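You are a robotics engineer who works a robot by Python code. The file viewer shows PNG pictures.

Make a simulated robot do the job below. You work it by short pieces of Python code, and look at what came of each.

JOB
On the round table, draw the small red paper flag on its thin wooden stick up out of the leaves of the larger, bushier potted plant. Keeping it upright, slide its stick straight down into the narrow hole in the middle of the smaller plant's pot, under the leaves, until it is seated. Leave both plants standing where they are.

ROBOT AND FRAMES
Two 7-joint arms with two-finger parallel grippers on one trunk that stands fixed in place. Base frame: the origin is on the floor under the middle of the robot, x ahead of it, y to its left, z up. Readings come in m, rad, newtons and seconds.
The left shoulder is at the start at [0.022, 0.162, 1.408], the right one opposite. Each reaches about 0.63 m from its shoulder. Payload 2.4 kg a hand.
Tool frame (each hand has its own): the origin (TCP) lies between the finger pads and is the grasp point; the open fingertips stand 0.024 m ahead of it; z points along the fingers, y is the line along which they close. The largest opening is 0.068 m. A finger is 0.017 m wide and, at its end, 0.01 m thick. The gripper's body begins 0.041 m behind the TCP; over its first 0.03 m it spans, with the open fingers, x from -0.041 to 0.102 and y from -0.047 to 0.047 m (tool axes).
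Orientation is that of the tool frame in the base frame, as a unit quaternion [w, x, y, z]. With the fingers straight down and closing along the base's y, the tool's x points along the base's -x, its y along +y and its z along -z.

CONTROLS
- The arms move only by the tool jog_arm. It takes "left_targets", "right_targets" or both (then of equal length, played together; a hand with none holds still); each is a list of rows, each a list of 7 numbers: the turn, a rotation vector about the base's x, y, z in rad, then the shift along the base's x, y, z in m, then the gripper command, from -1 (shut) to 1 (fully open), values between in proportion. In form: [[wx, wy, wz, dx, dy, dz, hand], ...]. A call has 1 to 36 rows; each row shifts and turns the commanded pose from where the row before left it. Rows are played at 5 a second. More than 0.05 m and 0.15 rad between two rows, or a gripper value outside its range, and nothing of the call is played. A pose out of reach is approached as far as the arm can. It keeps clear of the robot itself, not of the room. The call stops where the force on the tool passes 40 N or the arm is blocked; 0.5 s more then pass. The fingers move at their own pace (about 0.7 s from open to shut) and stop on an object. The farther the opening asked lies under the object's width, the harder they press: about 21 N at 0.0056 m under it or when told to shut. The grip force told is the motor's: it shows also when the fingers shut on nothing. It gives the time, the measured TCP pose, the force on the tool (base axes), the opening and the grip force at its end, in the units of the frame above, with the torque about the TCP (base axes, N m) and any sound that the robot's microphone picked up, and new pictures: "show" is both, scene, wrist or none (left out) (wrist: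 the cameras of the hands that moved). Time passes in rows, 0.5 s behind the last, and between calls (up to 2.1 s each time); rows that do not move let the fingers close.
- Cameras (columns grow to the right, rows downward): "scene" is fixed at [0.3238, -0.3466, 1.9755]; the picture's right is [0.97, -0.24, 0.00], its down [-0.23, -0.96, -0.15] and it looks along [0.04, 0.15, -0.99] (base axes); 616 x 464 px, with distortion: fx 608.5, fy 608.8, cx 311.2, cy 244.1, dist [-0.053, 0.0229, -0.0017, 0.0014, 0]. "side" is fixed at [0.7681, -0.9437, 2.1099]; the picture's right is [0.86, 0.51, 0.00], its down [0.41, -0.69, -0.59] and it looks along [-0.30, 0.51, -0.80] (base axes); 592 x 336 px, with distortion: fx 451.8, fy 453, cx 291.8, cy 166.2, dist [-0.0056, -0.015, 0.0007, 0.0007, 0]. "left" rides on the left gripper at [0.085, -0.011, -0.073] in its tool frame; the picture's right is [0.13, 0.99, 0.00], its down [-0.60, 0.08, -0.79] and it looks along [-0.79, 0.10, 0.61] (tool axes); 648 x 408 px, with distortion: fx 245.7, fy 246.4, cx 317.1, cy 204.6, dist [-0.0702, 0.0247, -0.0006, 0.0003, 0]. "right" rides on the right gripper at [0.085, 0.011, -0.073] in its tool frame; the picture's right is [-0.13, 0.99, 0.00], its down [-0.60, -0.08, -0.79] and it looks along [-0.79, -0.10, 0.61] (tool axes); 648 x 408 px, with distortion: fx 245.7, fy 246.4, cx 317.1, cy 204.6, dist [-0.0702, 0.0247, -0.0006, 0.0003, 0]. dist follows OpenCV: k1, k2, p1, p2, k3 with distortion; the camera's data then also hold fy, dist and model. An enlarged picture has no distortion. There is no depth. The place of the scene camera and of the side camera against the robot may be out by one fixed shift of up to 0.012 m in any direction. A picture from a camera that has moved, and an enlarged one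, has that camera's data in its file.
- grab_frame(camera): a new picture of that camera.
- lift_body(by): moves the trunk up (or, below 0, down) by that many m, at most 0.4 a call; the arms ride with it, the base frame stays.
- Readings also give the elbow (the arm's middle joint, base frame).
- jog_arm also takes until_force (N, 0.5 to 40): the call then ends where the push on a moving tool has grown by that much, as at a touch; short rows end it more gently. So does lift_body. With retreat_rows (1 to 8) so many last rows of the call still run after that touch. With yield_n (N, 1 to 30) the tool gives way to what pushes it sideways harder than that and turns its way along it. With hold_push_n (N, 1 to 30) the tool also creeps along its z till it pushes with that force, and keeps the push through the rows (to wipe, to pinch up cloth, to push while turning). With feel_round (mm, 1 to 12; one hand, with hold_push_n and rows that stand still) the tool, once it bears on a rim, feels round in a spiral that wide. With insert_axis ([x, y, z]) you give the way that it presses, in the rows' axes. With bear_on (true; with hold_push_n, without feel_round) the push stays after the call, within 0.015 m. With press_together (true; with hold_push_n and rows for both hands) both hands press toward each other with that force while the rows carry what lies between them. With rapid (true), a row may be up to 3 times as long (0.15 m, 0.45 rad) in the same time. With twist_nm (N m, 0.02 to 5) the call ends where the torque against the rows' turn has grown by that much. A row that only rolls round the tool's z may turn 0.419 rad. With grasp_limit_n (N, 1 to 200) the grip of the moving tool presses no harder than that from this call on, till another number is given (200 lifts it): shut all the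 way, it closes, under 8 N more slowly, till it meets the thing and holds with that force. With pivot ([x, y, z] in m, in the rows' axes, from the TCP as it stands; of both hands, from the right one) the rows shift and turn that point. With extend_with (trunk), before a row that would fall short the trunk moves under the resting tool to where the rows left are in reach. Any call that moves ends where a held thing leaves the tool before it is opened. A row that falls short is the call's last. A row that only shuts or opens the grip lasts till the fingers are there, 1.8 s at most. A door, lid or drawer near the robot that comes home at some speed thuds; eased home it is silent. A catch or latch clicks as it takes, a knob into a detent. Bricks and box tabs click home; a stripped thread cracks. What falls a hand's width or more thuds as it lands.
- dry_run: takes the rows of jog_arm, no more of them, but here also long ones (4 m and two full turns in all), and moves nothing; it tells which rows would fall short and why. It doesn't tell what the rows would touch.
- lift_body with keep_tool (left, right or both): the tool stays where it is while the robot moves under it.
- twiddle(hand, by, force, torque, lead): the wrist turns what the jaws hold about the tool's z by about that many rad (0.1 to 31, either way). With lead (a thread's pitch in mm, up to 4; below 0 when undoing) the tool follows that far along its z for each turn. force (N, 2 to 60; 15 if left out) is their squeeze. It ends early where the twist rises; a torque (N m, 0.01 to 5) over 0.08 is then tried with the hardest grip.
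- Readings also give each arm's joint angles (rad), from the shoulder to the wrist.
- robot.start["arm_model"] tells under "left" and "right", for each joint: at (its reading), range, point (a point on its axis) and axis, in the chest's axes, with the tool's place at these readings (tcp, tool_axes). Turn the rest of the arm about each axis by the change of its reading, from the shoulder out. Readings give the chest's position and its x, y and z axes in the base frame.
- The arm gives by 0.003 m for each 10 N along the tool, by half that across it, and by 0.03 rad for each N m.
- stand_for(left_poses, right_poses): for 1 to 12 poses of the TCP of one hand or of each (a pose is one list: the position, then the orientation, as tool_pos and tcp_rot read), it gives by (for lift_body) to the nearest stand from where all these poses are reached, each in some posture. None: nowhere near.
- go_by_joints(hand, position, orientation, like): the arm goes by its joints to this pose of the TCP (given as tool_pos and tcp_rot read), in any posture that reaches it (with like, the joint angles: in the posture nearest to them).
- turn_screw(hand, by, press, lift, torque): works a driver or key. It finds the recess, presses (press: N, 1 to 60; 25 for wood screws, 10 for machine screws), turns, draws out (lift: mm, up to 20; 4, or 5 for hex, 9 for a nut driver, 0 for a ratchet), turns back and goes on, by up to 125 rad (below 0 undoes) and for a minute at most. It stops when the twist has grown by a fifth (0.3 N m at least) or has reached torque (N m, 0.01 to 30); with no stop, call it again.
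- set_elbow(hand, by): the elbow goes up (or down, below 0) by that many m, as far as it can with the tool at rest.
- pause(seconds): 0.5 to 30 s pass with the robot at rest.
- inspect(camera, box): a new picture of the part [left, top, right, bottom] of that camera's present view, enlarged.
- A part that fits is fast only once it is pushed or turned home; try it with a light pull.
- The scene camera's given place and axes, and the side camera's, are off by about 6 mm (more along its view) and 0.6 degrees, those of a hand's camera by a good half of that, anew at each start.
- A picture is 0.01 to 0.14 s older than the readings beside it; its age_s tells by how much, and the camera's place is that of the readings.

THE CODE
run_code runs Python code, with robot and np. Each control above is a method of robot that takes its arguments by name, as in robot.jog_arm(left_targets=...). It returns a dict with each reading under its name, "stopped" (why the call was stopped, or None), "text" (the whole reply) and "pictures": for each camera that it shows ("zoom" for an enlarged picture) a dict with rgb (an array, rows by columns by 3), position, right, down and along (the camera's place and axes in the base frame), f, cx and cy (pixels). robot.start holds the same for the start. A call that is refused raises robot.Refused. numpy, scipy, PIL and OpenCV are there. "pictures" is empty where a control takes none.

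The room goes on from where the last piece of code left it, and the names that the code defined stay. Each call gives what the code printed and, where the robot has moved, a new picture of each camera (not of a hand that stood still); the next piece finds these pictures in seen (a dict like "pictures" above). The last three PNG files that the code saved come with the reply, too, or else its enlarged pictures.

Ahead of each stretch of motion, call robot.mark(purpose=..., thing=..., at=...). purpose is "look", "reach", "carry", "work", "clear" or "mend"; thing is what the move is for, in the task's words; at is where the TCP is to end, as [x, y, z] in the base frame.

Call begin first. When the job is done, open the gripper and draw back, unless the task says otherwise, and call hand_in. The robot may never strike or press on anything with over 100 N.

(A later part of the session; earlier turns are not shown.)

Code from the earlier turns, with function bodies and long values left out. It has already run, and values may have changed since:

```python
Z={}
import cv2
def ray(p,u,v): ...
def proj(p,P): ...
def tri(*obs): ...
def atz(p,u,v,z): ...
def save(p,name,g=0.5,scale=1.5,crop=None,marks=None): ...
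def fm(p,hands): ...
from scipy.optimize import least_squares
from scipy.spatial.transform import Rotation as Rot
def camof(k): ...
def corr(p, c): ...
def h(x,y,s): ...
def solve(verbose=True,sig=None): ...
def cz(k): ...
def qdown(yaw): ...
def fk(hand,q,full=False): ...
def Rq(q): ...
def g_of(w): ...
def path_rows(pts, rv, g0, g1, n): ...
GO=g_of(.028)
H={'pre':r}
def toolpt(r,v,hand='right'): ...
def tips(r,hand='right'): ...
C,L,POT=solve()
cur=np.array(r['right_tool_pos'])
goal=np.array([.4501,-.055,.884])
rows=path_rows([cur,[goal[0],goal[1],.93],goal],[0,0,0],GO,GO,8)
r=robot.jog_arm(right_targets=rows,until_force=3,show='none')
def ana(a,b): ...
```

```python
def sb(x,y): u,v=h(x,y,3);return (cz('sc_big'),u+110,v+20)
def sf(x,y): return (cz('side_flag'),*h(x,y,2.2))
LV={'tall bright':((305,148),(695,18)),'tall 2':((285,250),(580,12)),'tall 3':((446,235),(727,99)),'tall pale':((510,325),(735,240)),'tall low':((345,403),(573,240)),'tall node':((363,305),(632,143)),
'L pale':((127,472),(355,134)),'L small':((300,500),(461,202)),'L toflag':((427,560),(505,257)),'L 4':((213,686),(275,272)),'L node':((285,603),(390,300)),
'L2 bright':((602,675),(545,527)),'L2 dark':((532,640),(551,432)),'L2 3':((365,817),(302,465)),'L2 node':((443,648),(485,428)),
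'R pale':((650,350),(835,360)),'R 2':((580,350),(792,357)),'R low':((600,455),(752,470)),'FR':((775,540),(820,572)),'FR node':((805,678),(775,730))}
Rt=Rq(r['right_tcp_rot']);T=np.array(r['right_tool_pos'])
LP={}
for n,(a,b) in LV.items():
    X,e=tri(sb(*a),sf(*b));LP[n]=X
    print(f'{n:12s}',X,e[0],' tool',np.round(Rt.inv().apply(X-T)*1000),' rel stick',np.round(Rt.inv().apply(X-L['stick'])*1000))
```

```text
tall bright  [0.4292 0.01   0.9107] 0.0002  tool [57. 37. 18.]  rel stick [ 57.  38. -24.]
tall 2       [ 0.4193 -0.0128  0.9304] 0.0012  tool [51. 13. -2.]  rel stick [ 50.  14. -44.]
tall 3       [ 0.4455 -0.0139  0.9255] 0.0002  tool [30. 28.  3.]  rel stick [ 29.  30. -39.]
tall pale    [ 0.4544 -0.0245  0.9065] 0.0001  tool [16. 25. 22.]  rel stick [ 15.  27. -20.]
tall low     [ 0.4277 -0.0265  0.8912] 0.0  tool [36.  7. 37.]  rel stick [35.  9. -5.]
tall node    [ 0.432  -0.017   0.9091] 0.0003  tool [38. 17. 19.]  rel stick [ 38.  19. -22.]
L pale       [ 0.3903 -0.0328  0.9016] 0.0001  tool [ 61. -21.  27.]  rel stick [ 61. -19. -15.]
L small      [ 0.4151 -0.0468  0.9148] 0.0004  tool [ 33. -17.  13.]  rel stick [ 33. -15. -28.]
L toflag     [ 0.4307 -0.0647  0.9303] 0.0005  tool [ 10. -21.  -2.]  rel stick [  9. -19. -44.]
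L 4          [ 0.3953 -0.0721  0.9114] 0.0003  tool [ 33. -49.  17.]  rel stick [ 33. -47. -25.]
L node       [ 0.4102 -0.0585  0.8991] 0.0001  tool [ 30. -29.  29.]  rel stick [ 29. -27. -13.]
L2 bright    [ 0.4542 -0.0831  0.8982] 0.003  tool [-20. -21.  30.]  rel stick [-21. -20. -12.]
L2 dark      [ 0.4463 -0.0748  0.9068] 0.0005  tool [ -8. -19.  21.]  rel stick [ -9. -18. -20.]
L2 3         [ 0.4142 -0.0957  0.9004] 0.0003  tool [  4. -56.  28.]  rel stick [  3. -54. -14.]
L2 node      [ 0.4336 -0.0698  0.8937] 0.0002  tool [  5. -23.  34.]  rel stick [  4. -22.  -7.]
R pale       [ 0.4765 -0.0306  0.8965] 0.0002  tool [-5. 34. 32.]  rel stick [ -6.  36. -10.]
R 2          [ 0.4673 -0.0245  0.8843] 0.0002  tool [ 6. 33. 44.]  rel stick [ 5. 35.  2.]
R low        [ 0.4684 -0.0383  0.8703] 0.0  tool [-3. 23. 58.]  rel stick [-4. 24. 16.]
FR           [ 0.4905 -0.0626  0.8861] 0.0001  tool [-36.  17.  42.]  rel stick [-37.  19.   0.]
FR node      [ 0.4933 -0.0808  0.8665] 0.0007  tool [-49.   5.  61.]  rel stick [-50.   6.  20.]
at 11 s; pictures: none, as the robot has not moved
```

```python
def ob(k,x,y,s): return (cz(k),*h(x,y,s))
X,e=tri(ob('r_down',498,127,1.7),ob('side_down',426,341,1.7),ob('r_down_wide',602,570,2));print('stick',X,e,np.round(Rt.inv().apply(X-T)*1000,1))
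Xo,e=tri(ob('r_down',510,238,1.7),ob('side_down',455,403,1.7));print('oT',Xo,e,np.round(Rt.inv().apply(Xo-T)*1000,1))
Xs=atz(*ob('r_down_wide',587,232,2),L['stB'][2]);print('stB',Xs,np.round(Rt.inv().apply(Xs-T)*1000,1))
d=Xo-Xs;print(np.degrees(np.arctan2(d[1],d[0])));d=L['oT']-L['stB'];print(np.degrees(np.arctan2(d[1],d[0])))
ST=X
Z['r_fing']=robot.inspect(camera='right',box=[200,130,430,290])['pictures']['zoom']
w=r['right_grip_width']/2
m=[proj(cz('r_fing'),toolpt(r,[.0085,s*(w+t),z])) for s in(-1,1) for t in(0,.01,.015) for z in(.024,.01,0,-.01,-.02,-.03,-.041)]
save(Z['r_fing'],'a.png',0.55,1.8,marks=m)
```

```text
stick [ 0.4473 -0.0569  0.886 ] [0.0001, 0.0001, 0.0] [ 1.7 -4.8 42.1]
oT [ 0.4619 -0.0699  0.8845] [0.0002, 0.0002] [-17.8  -6.   43.5]
stB [ 0.4215 -0.0325  0.8634] [37.  -1.5 64.8]
-42.791745230540755
-37.67768842734532
at 11 s; pictures: a.png
```

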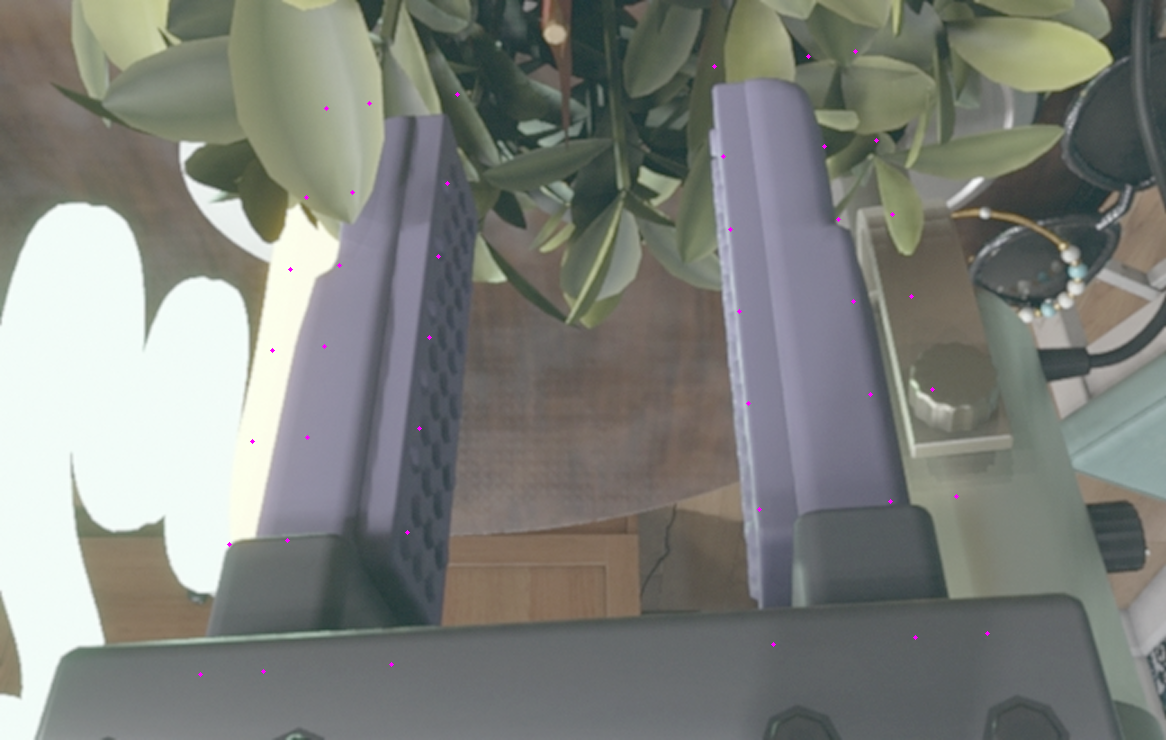

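```python
GN=g_of(.009)
dyaw=np.radians(-42.8+38)
sh=Rt.apply([.0017,-.0036,0]);sh[2]=-.012
rows=[[0,0,0,0,0,0,GN]]+[[0,0,dyaw/3,*(sh/3),GN]]*3
robot.mark(purpose='reach',thing='red paper flag',at=[.4475,-.0565,.894])
r=robot.jog_arm(right_targets=rows,until_force=2.5,show='none');print(r['text']);H['al']=r
Rt=Rq(r['right_tcp_rot']);T=np.array(r['right_tool_pos'])
Z['r_al']=robot.inspect(camera='right',box=[240,90,400,230])['pictures']['zoom']
Z['side_al']=robot.inspect(camera='side',box=[310,130,390,175])['pictures']['zoom']
w=r['right_grip_width']/2
m=[proj(cz('r_al'),toolpt(r,[.0085,s*w,z])) for s in(-1,1) for z in(.024,.01,0,-.01)]+[(*proj(cz('r_al'),ST),(0,255,255))]
save(Z['r_al'],'a.png',0.55,1.8,marks=m)
save(ana(Z['side_down2'],Z['side_al']),'b.png',0.7,2)
print(np.round(Rt.inv().apply(ST-T)*1000,1))
```

```text
time_s: 12.2
left_tool_pos: [0.2735, 0.0345, 0.8035]
left_tcp_rot: [-0.008, 0.0, 1.0, -0.001]
left_force: [-0.1, -0.5, 0.2]
left_moment: [-0.03, 0.0, 0.0]
left_grip_width: 0.0677
left_grip_force: 0.1
left_joint angles: [0.148, -0.112, -0.452, 1.906, -0.072, -2.018, 0.429]
left_elbow: [0.0796, 0.1218, 0.8993]
right_tool_pos: [0.4465, -0.056, 0.918]
right_tcp_rot: [0.002, 0.364, 0.931, 0.002]
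right_force: [0.7, 0.9, 0.5]
right_moment: [0.06, -0.04, 0.01]
right_grip_width: 0.0077
right_grip_force: 0.0
right_joint angles: [1.489, 0.283, -1.484, 1.131, 1.401, -1.529, 1.588]
right_elbow: [0.2737, -0.2062, 1.0948]
right joints allow a turn about the tool's z of: [1.396, -4.538]
trunk travel left (down, up): [-0.349, 0.5]
chest position: [0.0268, 0.0003, 1.1364]
chest axes: [[0.9958, 0.0001, -0.0914], [0.0, 1.0, 0.0003], [0.0914, -0.0003, 0.9958]]
[-1.1 -0.3 32. ]
at 12 s; pictures: scene, right, side, a.png, b.png
```

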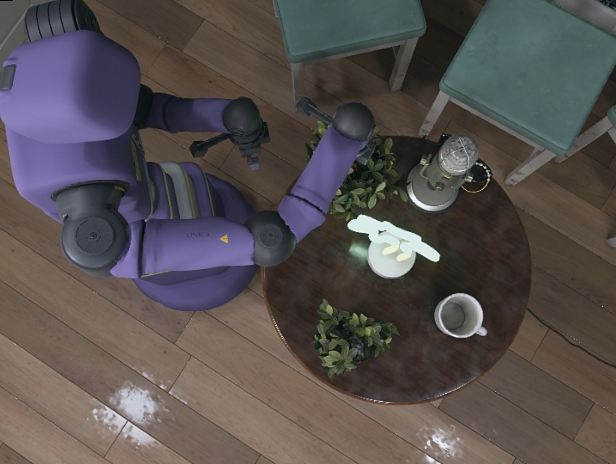

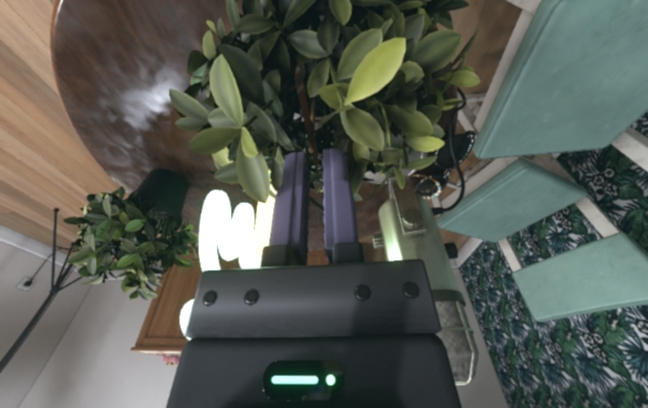

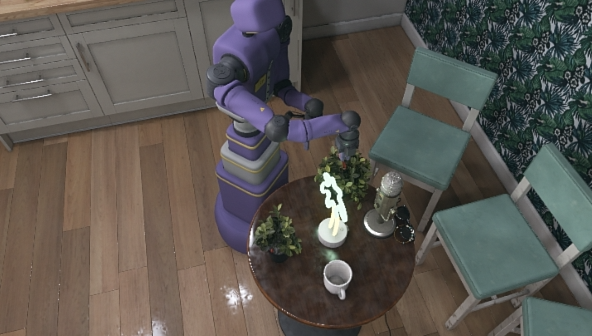

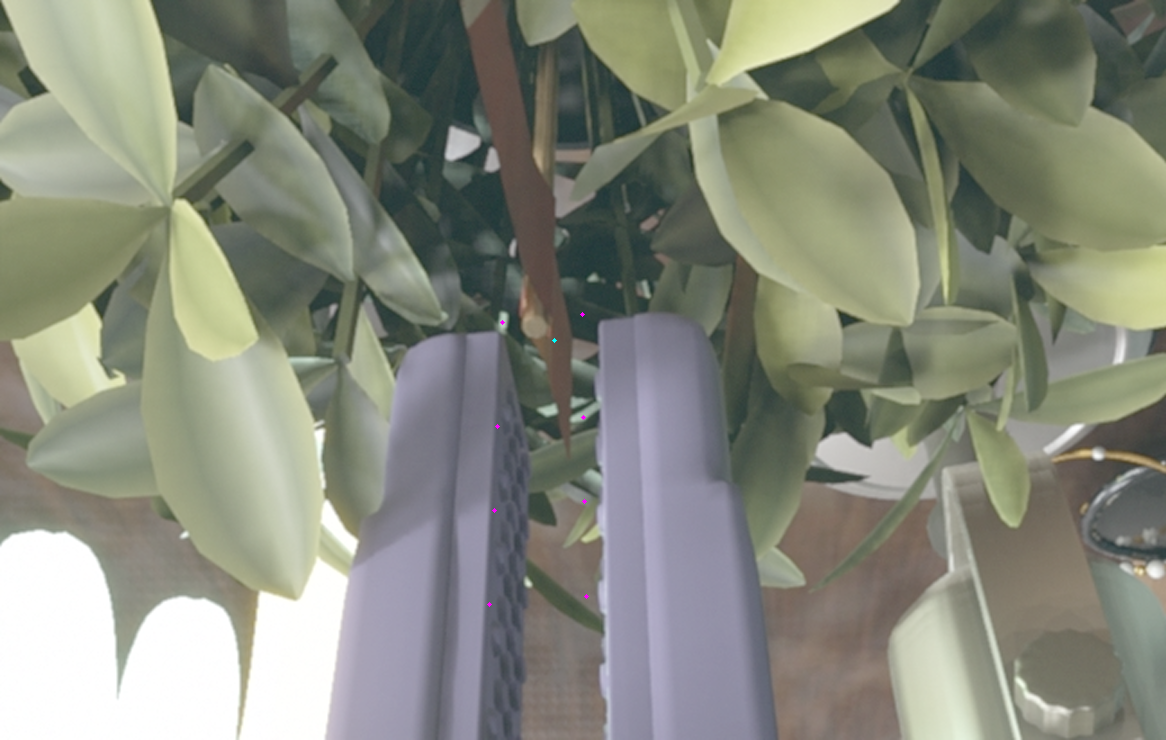

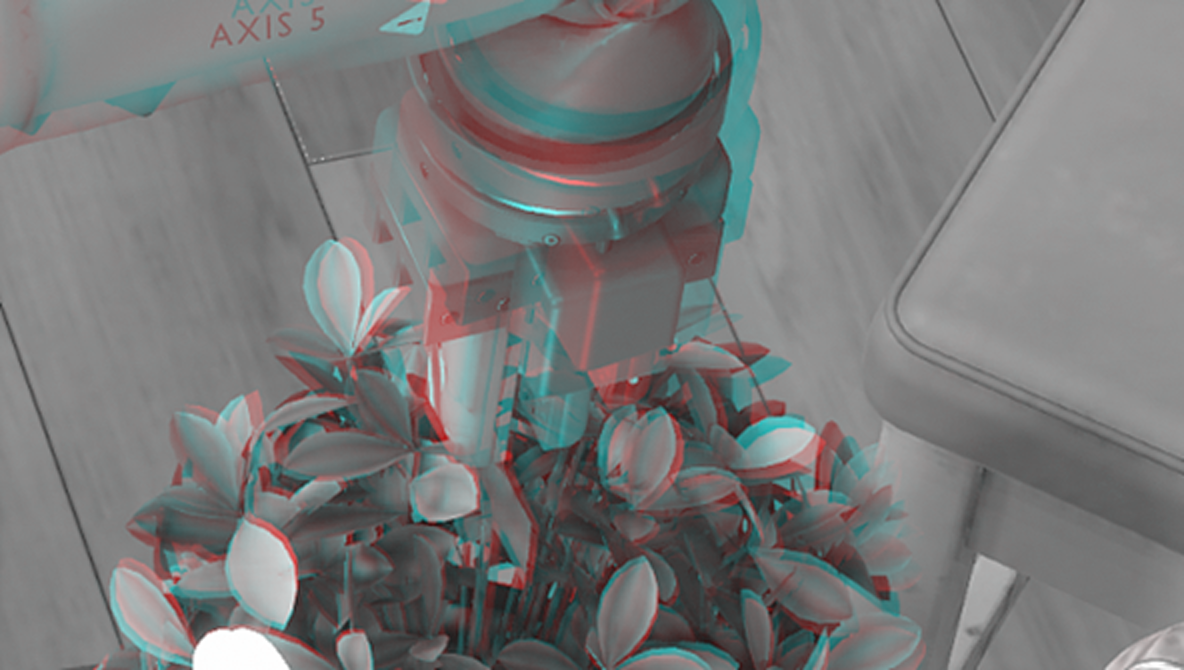

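```python
Z['side_big3']=robot.inspect(camera='side',box=[305,130,395,215])['pictures']['zoom']
Z['sc_big3']=robot.inspect(camera='scene',box=[295,105,415,225])['pictures']['zoom']
Z['r_al_wide']=robot.inspect(camera='right',box=[170,0,470,200])['pictures']['zoom']
save(Z['sc_big'],'a.png',0.65,2.6,crop=(100,130,560,450))
save(Z['side_big'],'b.png',0.65,4,crop=(140,80,420,325))
save(ana(Z['sc_big'],Z['sc_big3']),'c.png',0.7,1.8)
```

```text
at 12 s; pictures: a.png, b.png, c.png
```

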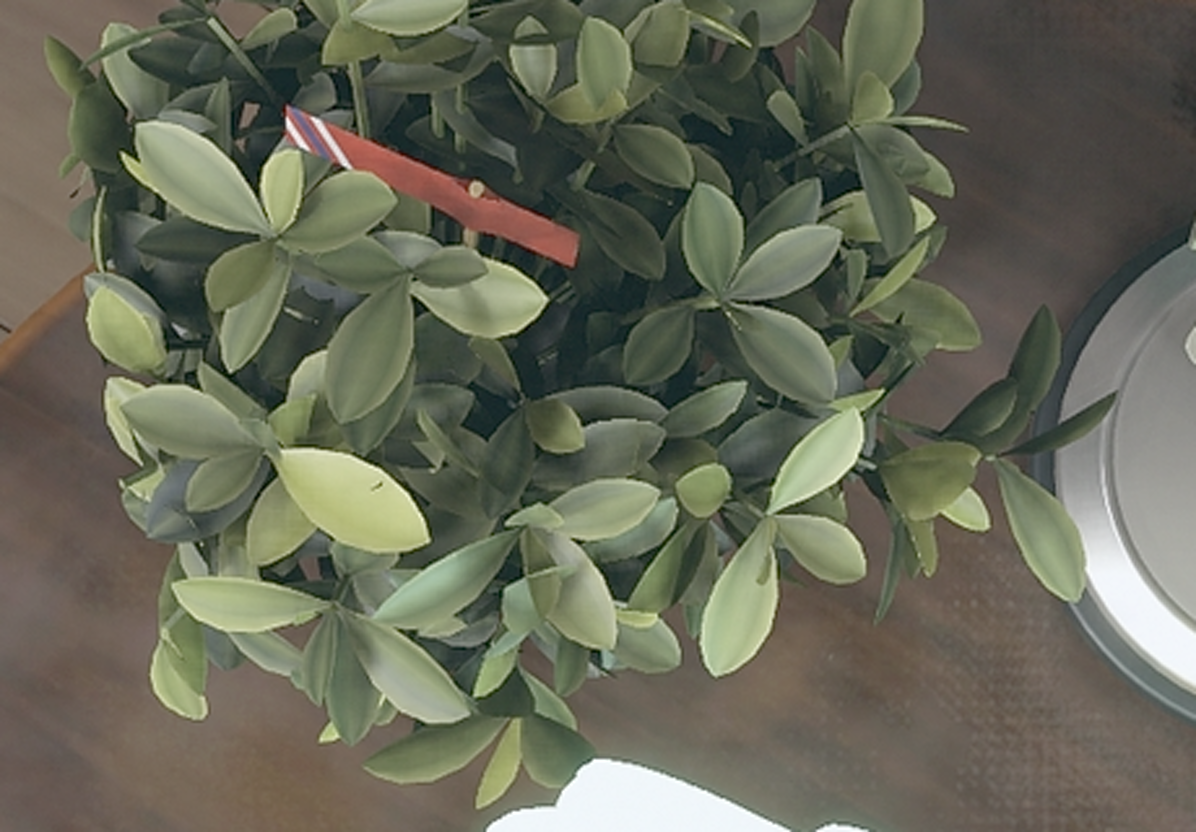

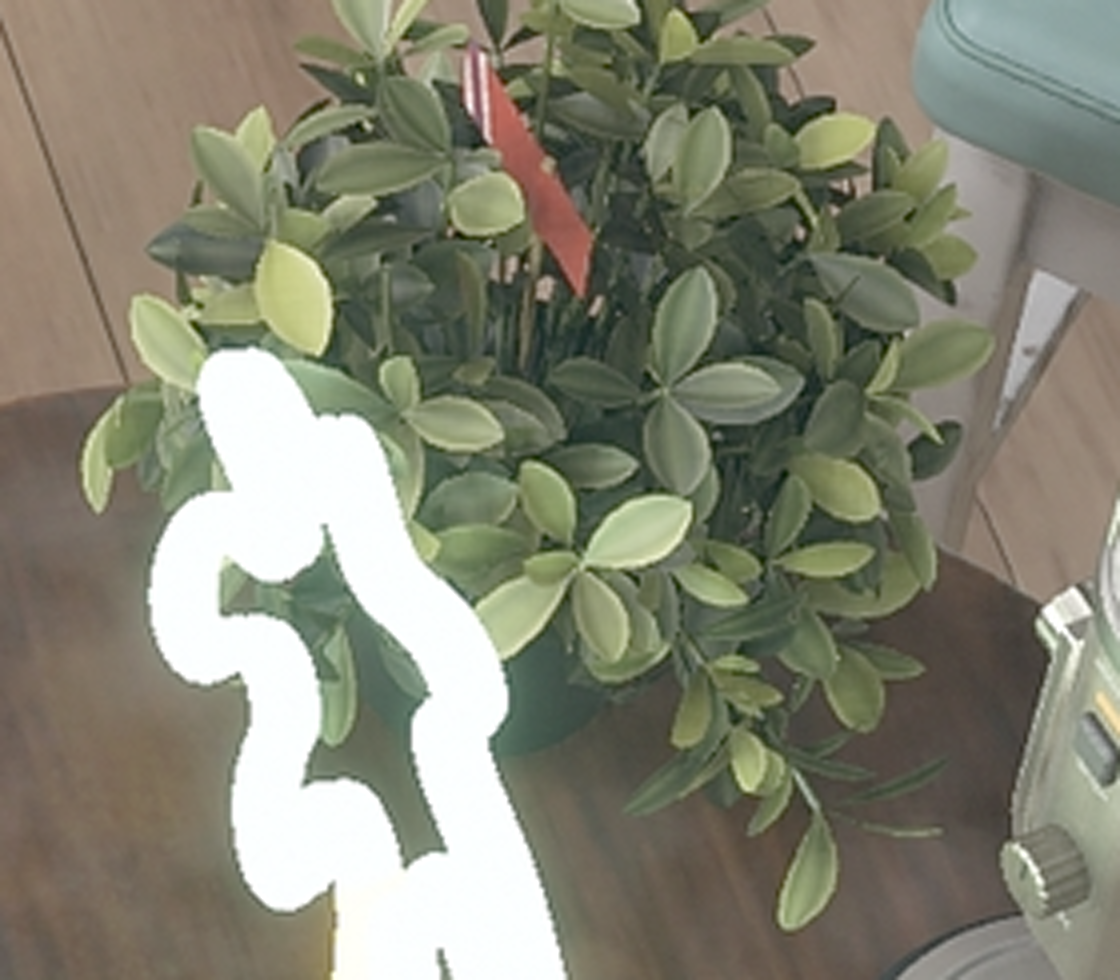

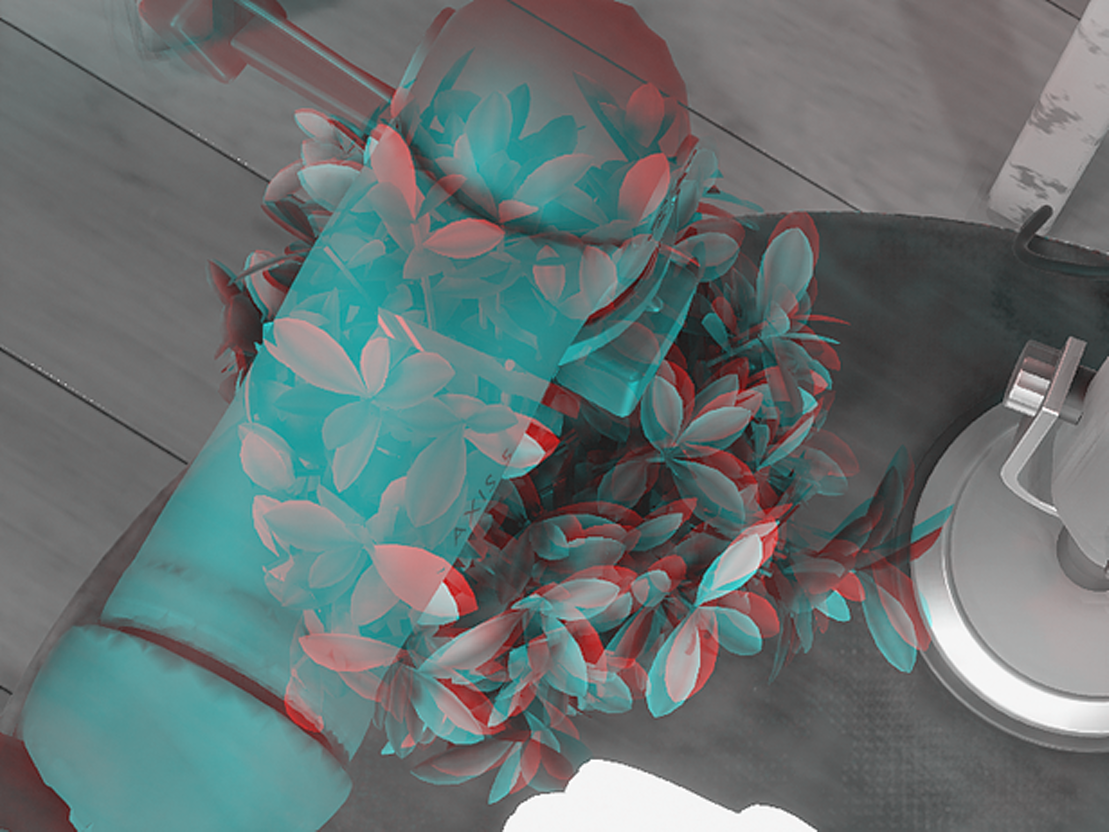

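```python
def sa(x,y): u,v=h(x,y,2.6);return (cz('sc_big'),u+100,v+130)
def sd_(x,y): u,v=h(x,y,4);return (cz('side_big'),u+140,v+80)
more={'y tip':((430,540),(320,355)),'y base':((278,452),(270,242)),'g tip':((857,410),(691,503)),'g node':((772,512),(582,562)),'g3':((865,572),(617,660)),
'low tip':((1076,602),(786,928)),'low node':((995,458),(790,768)),'low 2':((1117,393),(943,832)),'fr2':((840,232),(780,387)),'fr3':((833,400),(688,495)),
'rr':((659,492),(503,437)),'lf':((172,585),(133,297)),'lb':((200,718),(98,512)),'l5':((122,405),(195,127))}
for n,(a,b) in more.items():
    X,e=tri(sa(*a),sd_(*b))
    if e[0]<.0012: LP[n]=X
    print(n,X,e[0])
def gray(p): return (255*(cv2.cvtColor(p['rgb'],cv2.COLOR_RGB2GRAY)/255.)**.6).astype(np.uint8)
def track(k0,k1,X,hw=11,sr=26,guess=None):
    A=gray(Z[k0]);B=gray(Z[k1]);u,v=proj(cz(k0),X);iu,iv=int(round(u)),int(round(v))
    if not(hw+sr<=iu<A.shape[1]-hw-sr and hw+sr<=iv<A.shape[0]-hw-sr): return None
    t=A[iv-hw:iv+hw+1,iu-hw:iu+hw+1];s=B[iv-hw-sr:iv+hw+sr+1,iu-hw-sr:iu+hw+sr+1]
    m=cv2.matchTemplate(s,t,cv2.TM_CCOEFF_NORMED);_,mx,_,(x,y)=cv2.minMaxLoc(m)
    if mx<.75 or x in(0,2*sr) or y in(0,2*sr): return None
    dx=.5*(m[y,x-1]-m[y,x+1])/(m[y,x-1]-2*m[y,x]+m[y,x+1]);dy=.5*(m[y-1,x]-m[y+1,x])/(m[y-1,x]-2*m[y,x]+m[y+1,x])
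    return u+x-sr+dx,v+y-sr+dy
def motion(pairs,pts,c0):
    O=[]
    for k0,k1 in pairs:
        for n,X in pts.items():
            t=track(k0,k1,X)
            if t: O.append((cz(k1),X,t))
    def res(x): return np.concatenate([proj(p,c0+Rot.from_rotvec(x[3:]).apply(X-c0)+x[:3])-t for p,X,t in O])
    s=least_squares(res,np.zeros(6),loss='cauchy',f_scale=1.,x_scale=.001)
    print(len(O),'shift mm',np.round(s.x[:3]*1000,1),'turn deg',np.round(np.degrees(s.x[3:]),2),'med',np.round(np.median(abs(s.fun)),2));return s.x
c0=np.array([.45,-.055,.703])
m1=motion([('sc_big','sc_big2'),('side_big','side_big2')],LP,c0)
m2=motion([('sc_big','sc_big3'),('side_big','side_big3')],LP,c0)
for m_ in(m1,m2): print(c0+Rot.from_rotvec(m_[3:]).apply(L['stick']-c0)+m_[:3])
```

```text
y tip [ 0.4276 -0.1147  0.8715] 0.0003
y base [ 0.4038 -0.0916  0.8687] 0.0006
g tip [ 0.5117 -0.1079  0.8702] 0.0001
g node [ 0.4945 -0.1194  0.8498] 0.0002
g3 [ 0.5103 -0.1332  0.8423] 0.0001
low tip [ 0.5603 -0.1377  0.782 ] 0.0003
low node [ 0.5472 -0.1096  0.7984] 0.0018
low 2 [ 0.579  -0.0977  0.7813] 0.0004
fr2 [ 0.5158 -0.0752  0.8757] 0.0001
fr3 [ 0.5089 -0.1037  0.8656] 0.0006
rr [ 0.4712 -0.1158  0.8743] 0.0
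lf [ 0.3799 -0.1081  0.851 ] 0.0004
lb [ 0.3827 -0.1228  0.7886] 0.0006
l5 [ 0.3771 -0.0779  0.8761] 0.0004
29 shift mm [-1.8 -2.1 -0.5] turn deg [-0.17  0.07 -4.2 ] med 0.4
34 shift mm [-3.9 -1.8 -0.3] turn deg [ 0.06  0.17 -1.72] med 0.18
[ 0.44849213 -0.05655872  0.88594872]
[ 0.44667509 -0.05697358  0.88614121]
at 12 s; pictures: none, as the robot has not moved
```

```python
r2=robot.pause(seconds=1.0)
for k in('right_tool_pos','right_force','right_moment','right_grip_width','right_grip_force','left_force'): print(k,r2[k])
Z['side_al2']=robot.inspect(camera='side',box=[322,140,372,175])['pictures']['zoom']
Z['r_al2']=robot.inspect(camera='right',box=[265,115,365,185])['pictures']['zoom']
save(Z['side_al2'],'a.png',0.65,2)
save(Z['r_al2'],'b.png',0.55,2)
```

```text
right_tool_pos [0.4465, -0.0561, 0.9178]
right_force [0.5, 0.6, -0.3]
right_moment [-0.02, 0.02, -0.02]
right_grip_width 0.0078
right_grip_force 0.0
left_force [-0.6, -0.9, -1.3]
at 13 s; pictures: scene, side, a.png, b.png
```

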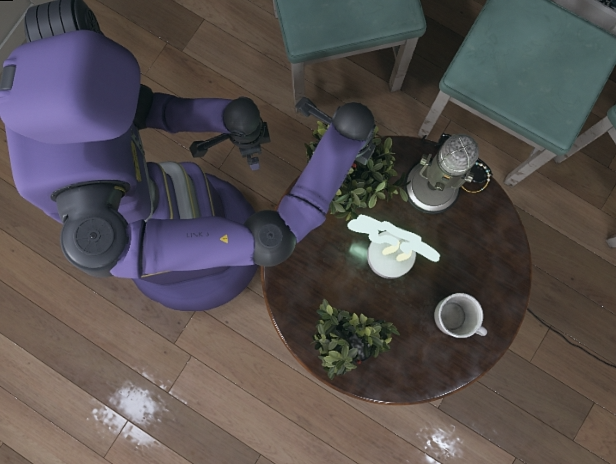

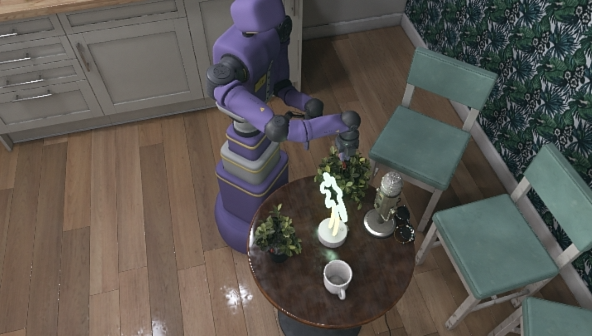

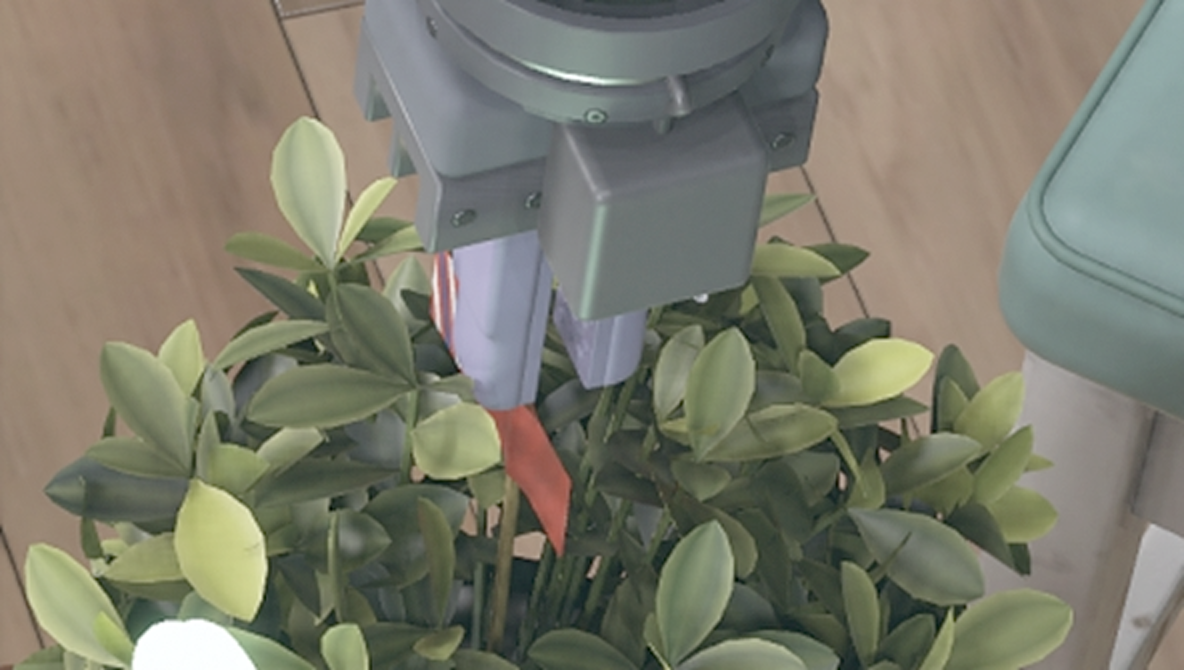

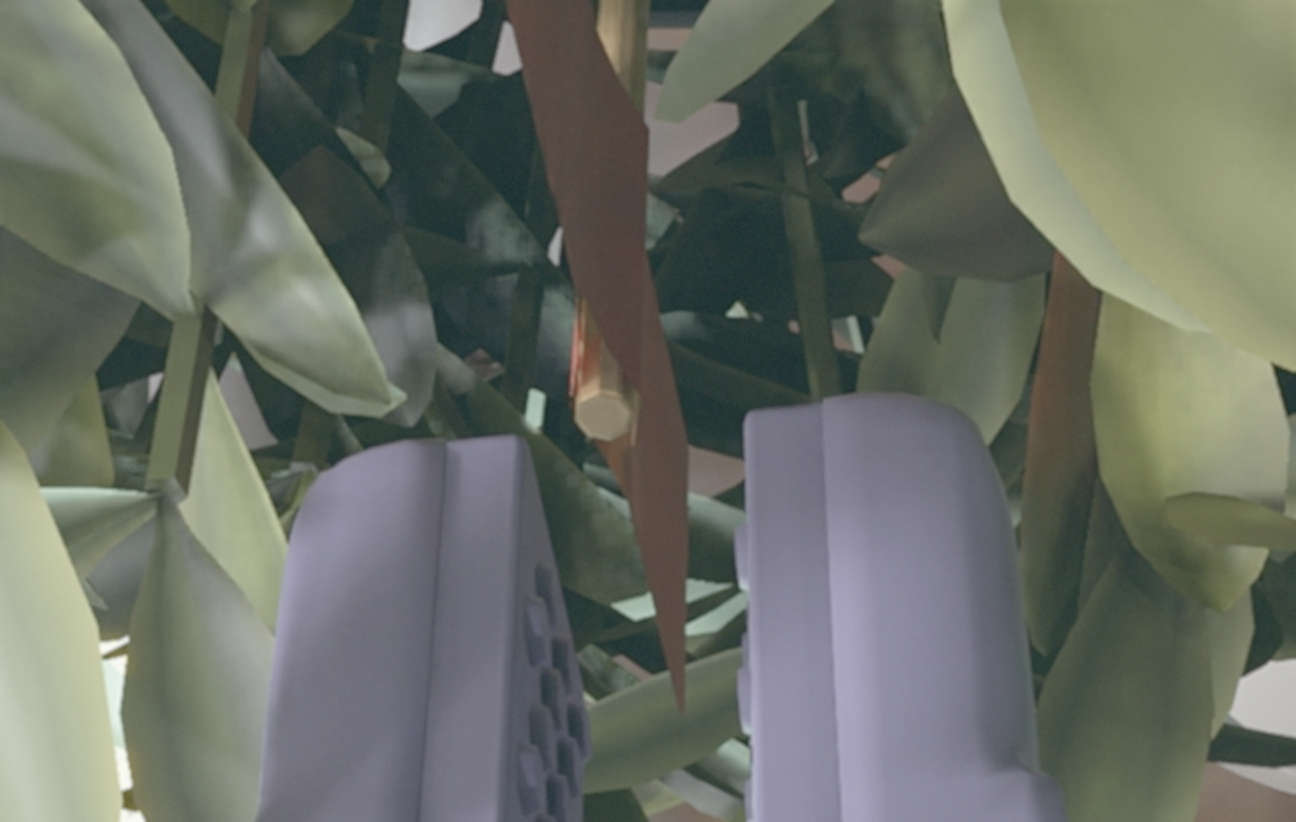

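```python
sh=Rt.apply([-.0015,-.0023,0]);sh[2]=-.004
dyaw=np.radians(2.5)
rows=[[0,0,dyaw/2,*(sh/2),GN]]*2+[[0,0,0,0,0,-.002,GN]]+[[0,0,0,0,0,-.0043,GN]]*4
r=robot.jog_arm(right_targets=rows,until_force=2.5,show='none');print(r['text']);H['gr']=r
Rt=Rq(r['right_tcp_rot']);T=np.array(r['right_tool_pos'])
Z['r_gr']=robot.inspect(camera='right',box=[240,90,400,230])['pictures']['zoom']
Z['side_gr']=robot.inspect(camera='side',box=[322,140,372,175])['pictures']['zoom']
Z['side_big4']=robot.inspect(camera='side',box=[305,130,395,215])['pictures']['zoom']
Z['sc_big4']=robot.inspect(camera='scene',box=[295,105,415,225])['pictures']['zoom']
m3=motion([('sc_big','sc_big4'),('side_big','side_big4')],LP,c0)
save(Z['r_gr'],'a.png',0.55,1.8)
save(Z['side_gr'],'b.png',0.65,2)
```

```text
time_s: 14.9
left_tool_pos: [0.2737, 0.0342, 0.8035]
left_tcp_rot: [-0.008, 0.0, 1.0, -0.001]
left_force: [0.1, 0.6, -0.4]
left_moment: [-0.01, 0.03, 0.0]
left_grip_width: 0.0677
left_grip_force: 0.0
left_joint angles: [0.15, -0.112, -0.452, 1.906, -0.072, -2.018, 0.429]
left_elbow: [0.0804, 0.1238, 0.9043]
right_tool_pos: [0.4463, -0.0592, 0.9076]
right_tcp_rot: [0.0, 0.343, 0.939, -0.003]
right_force: [0.9, 0.8, 1.8]
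right_moment: [-0.01, -0.01, 0.01]
right_grip_width: 0.0077
right_grip_force: 0.1
right_joint angles: [1.47, 0.279, -1.489, 1.112, 1.389, -1.518, 1.532]
right_elbow: [0.2719, -0.202, 1.0925]
right joints allow a turn about the tool's z of: [1.571, -4.538]
trunk travel left (down, up): [-0.349, 0.5]
chest position: [0.0269, 0.0001, 1.1363]
chest axes: [[0.9958, 0.0, -0.0915], [0.0001, 1.0, 0.0005], [0.0915, -0.0005, 0.9958]]
stopped in row 5 (right hand): the force on the tool changed by as much as was asked; the commanded pose now lies on the row's line, as far along as the tool got
25 shift mm [-9.4 -0.6  0.2] turn deg [0.46 0.33 6.17] med 0.48
at 15 s; pictures: scene, right, side, a.png, b.png
```

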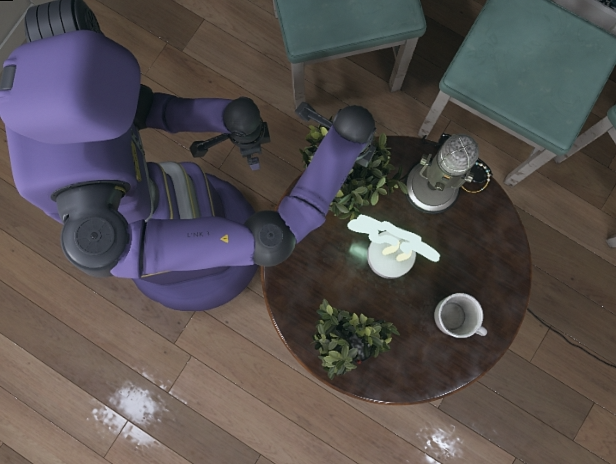

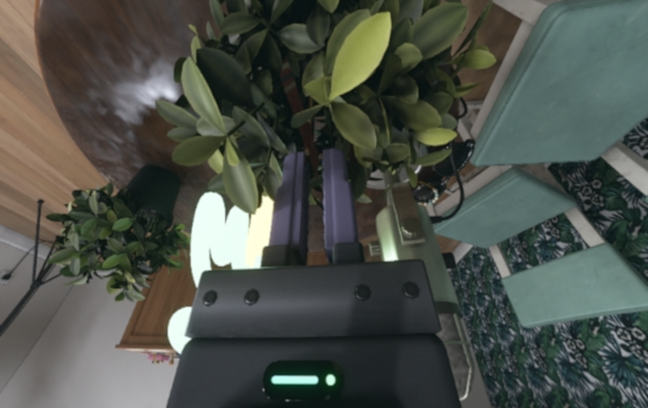

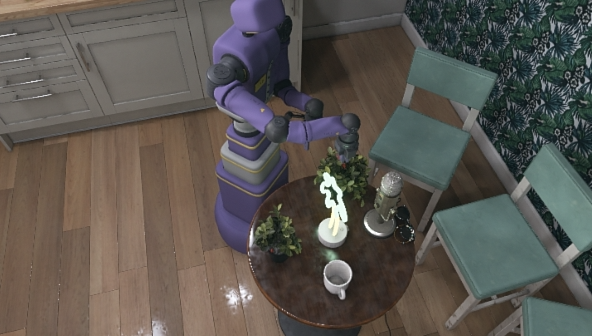

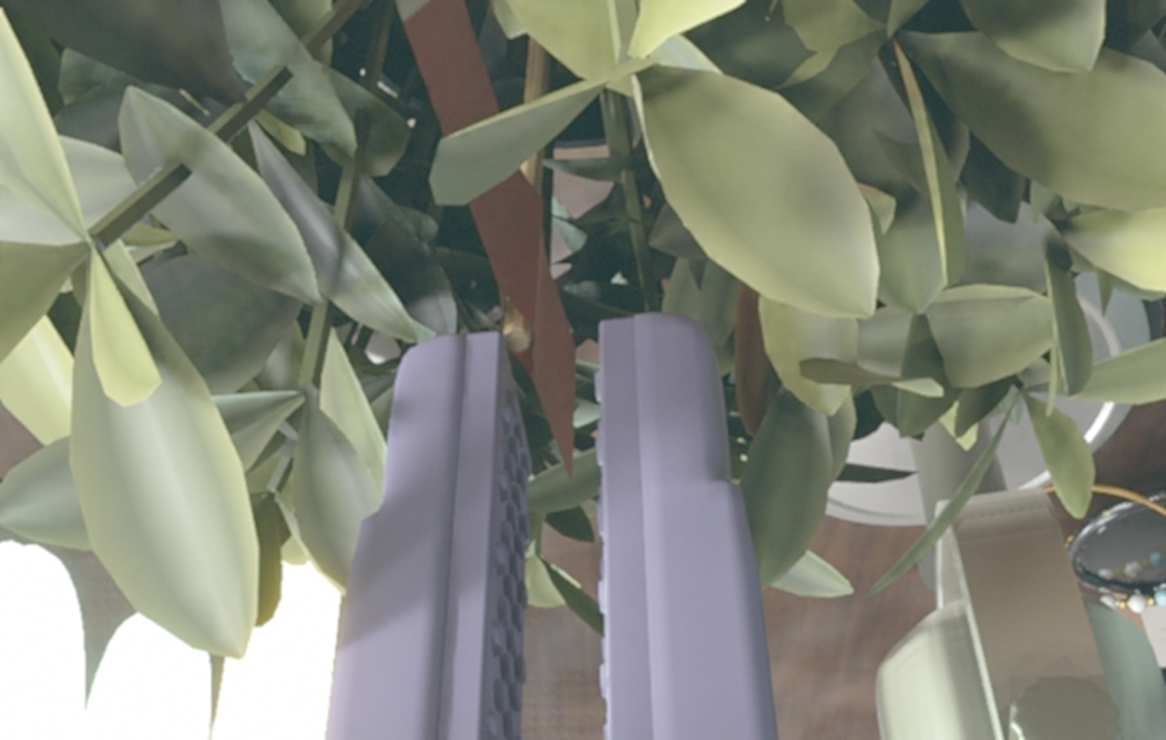

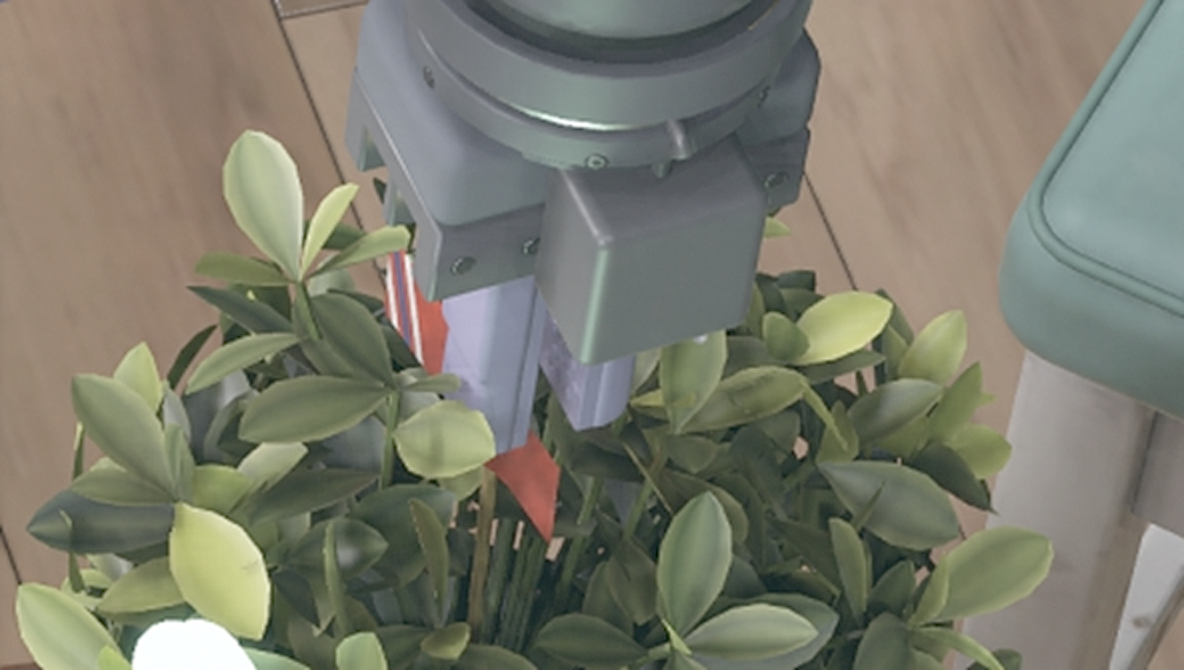

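```python
Z['sc_sm']=robot.inspect(camera='scene',box=[308,294,404,378])['pictures']['zoom']
Z['side_sm']=robot.inspect(camera='side',box=[245,200,310,262])['pictures']['zoom']
Z['side_sm2']=robot.inspect(camera='side',box=[250,200,306,246])['pictures']['zoom']
Z['r_sm']=robot.inspect(camera='right',box=[40,160,200,310])['pictures']['zoom']
save(Z['sc_sm'],'a.png',0.6,3,crop=(70,20,540,450))
save(Z['side_sm2'],'b.png',0.6,3.4,crop=(100,0,500,335))
save(Z['r_sm'],'c.png',0.55,3,crop=(60,40,560,411))
```

```text
at 15 s; pictures: a.png, b.png, c.png
```

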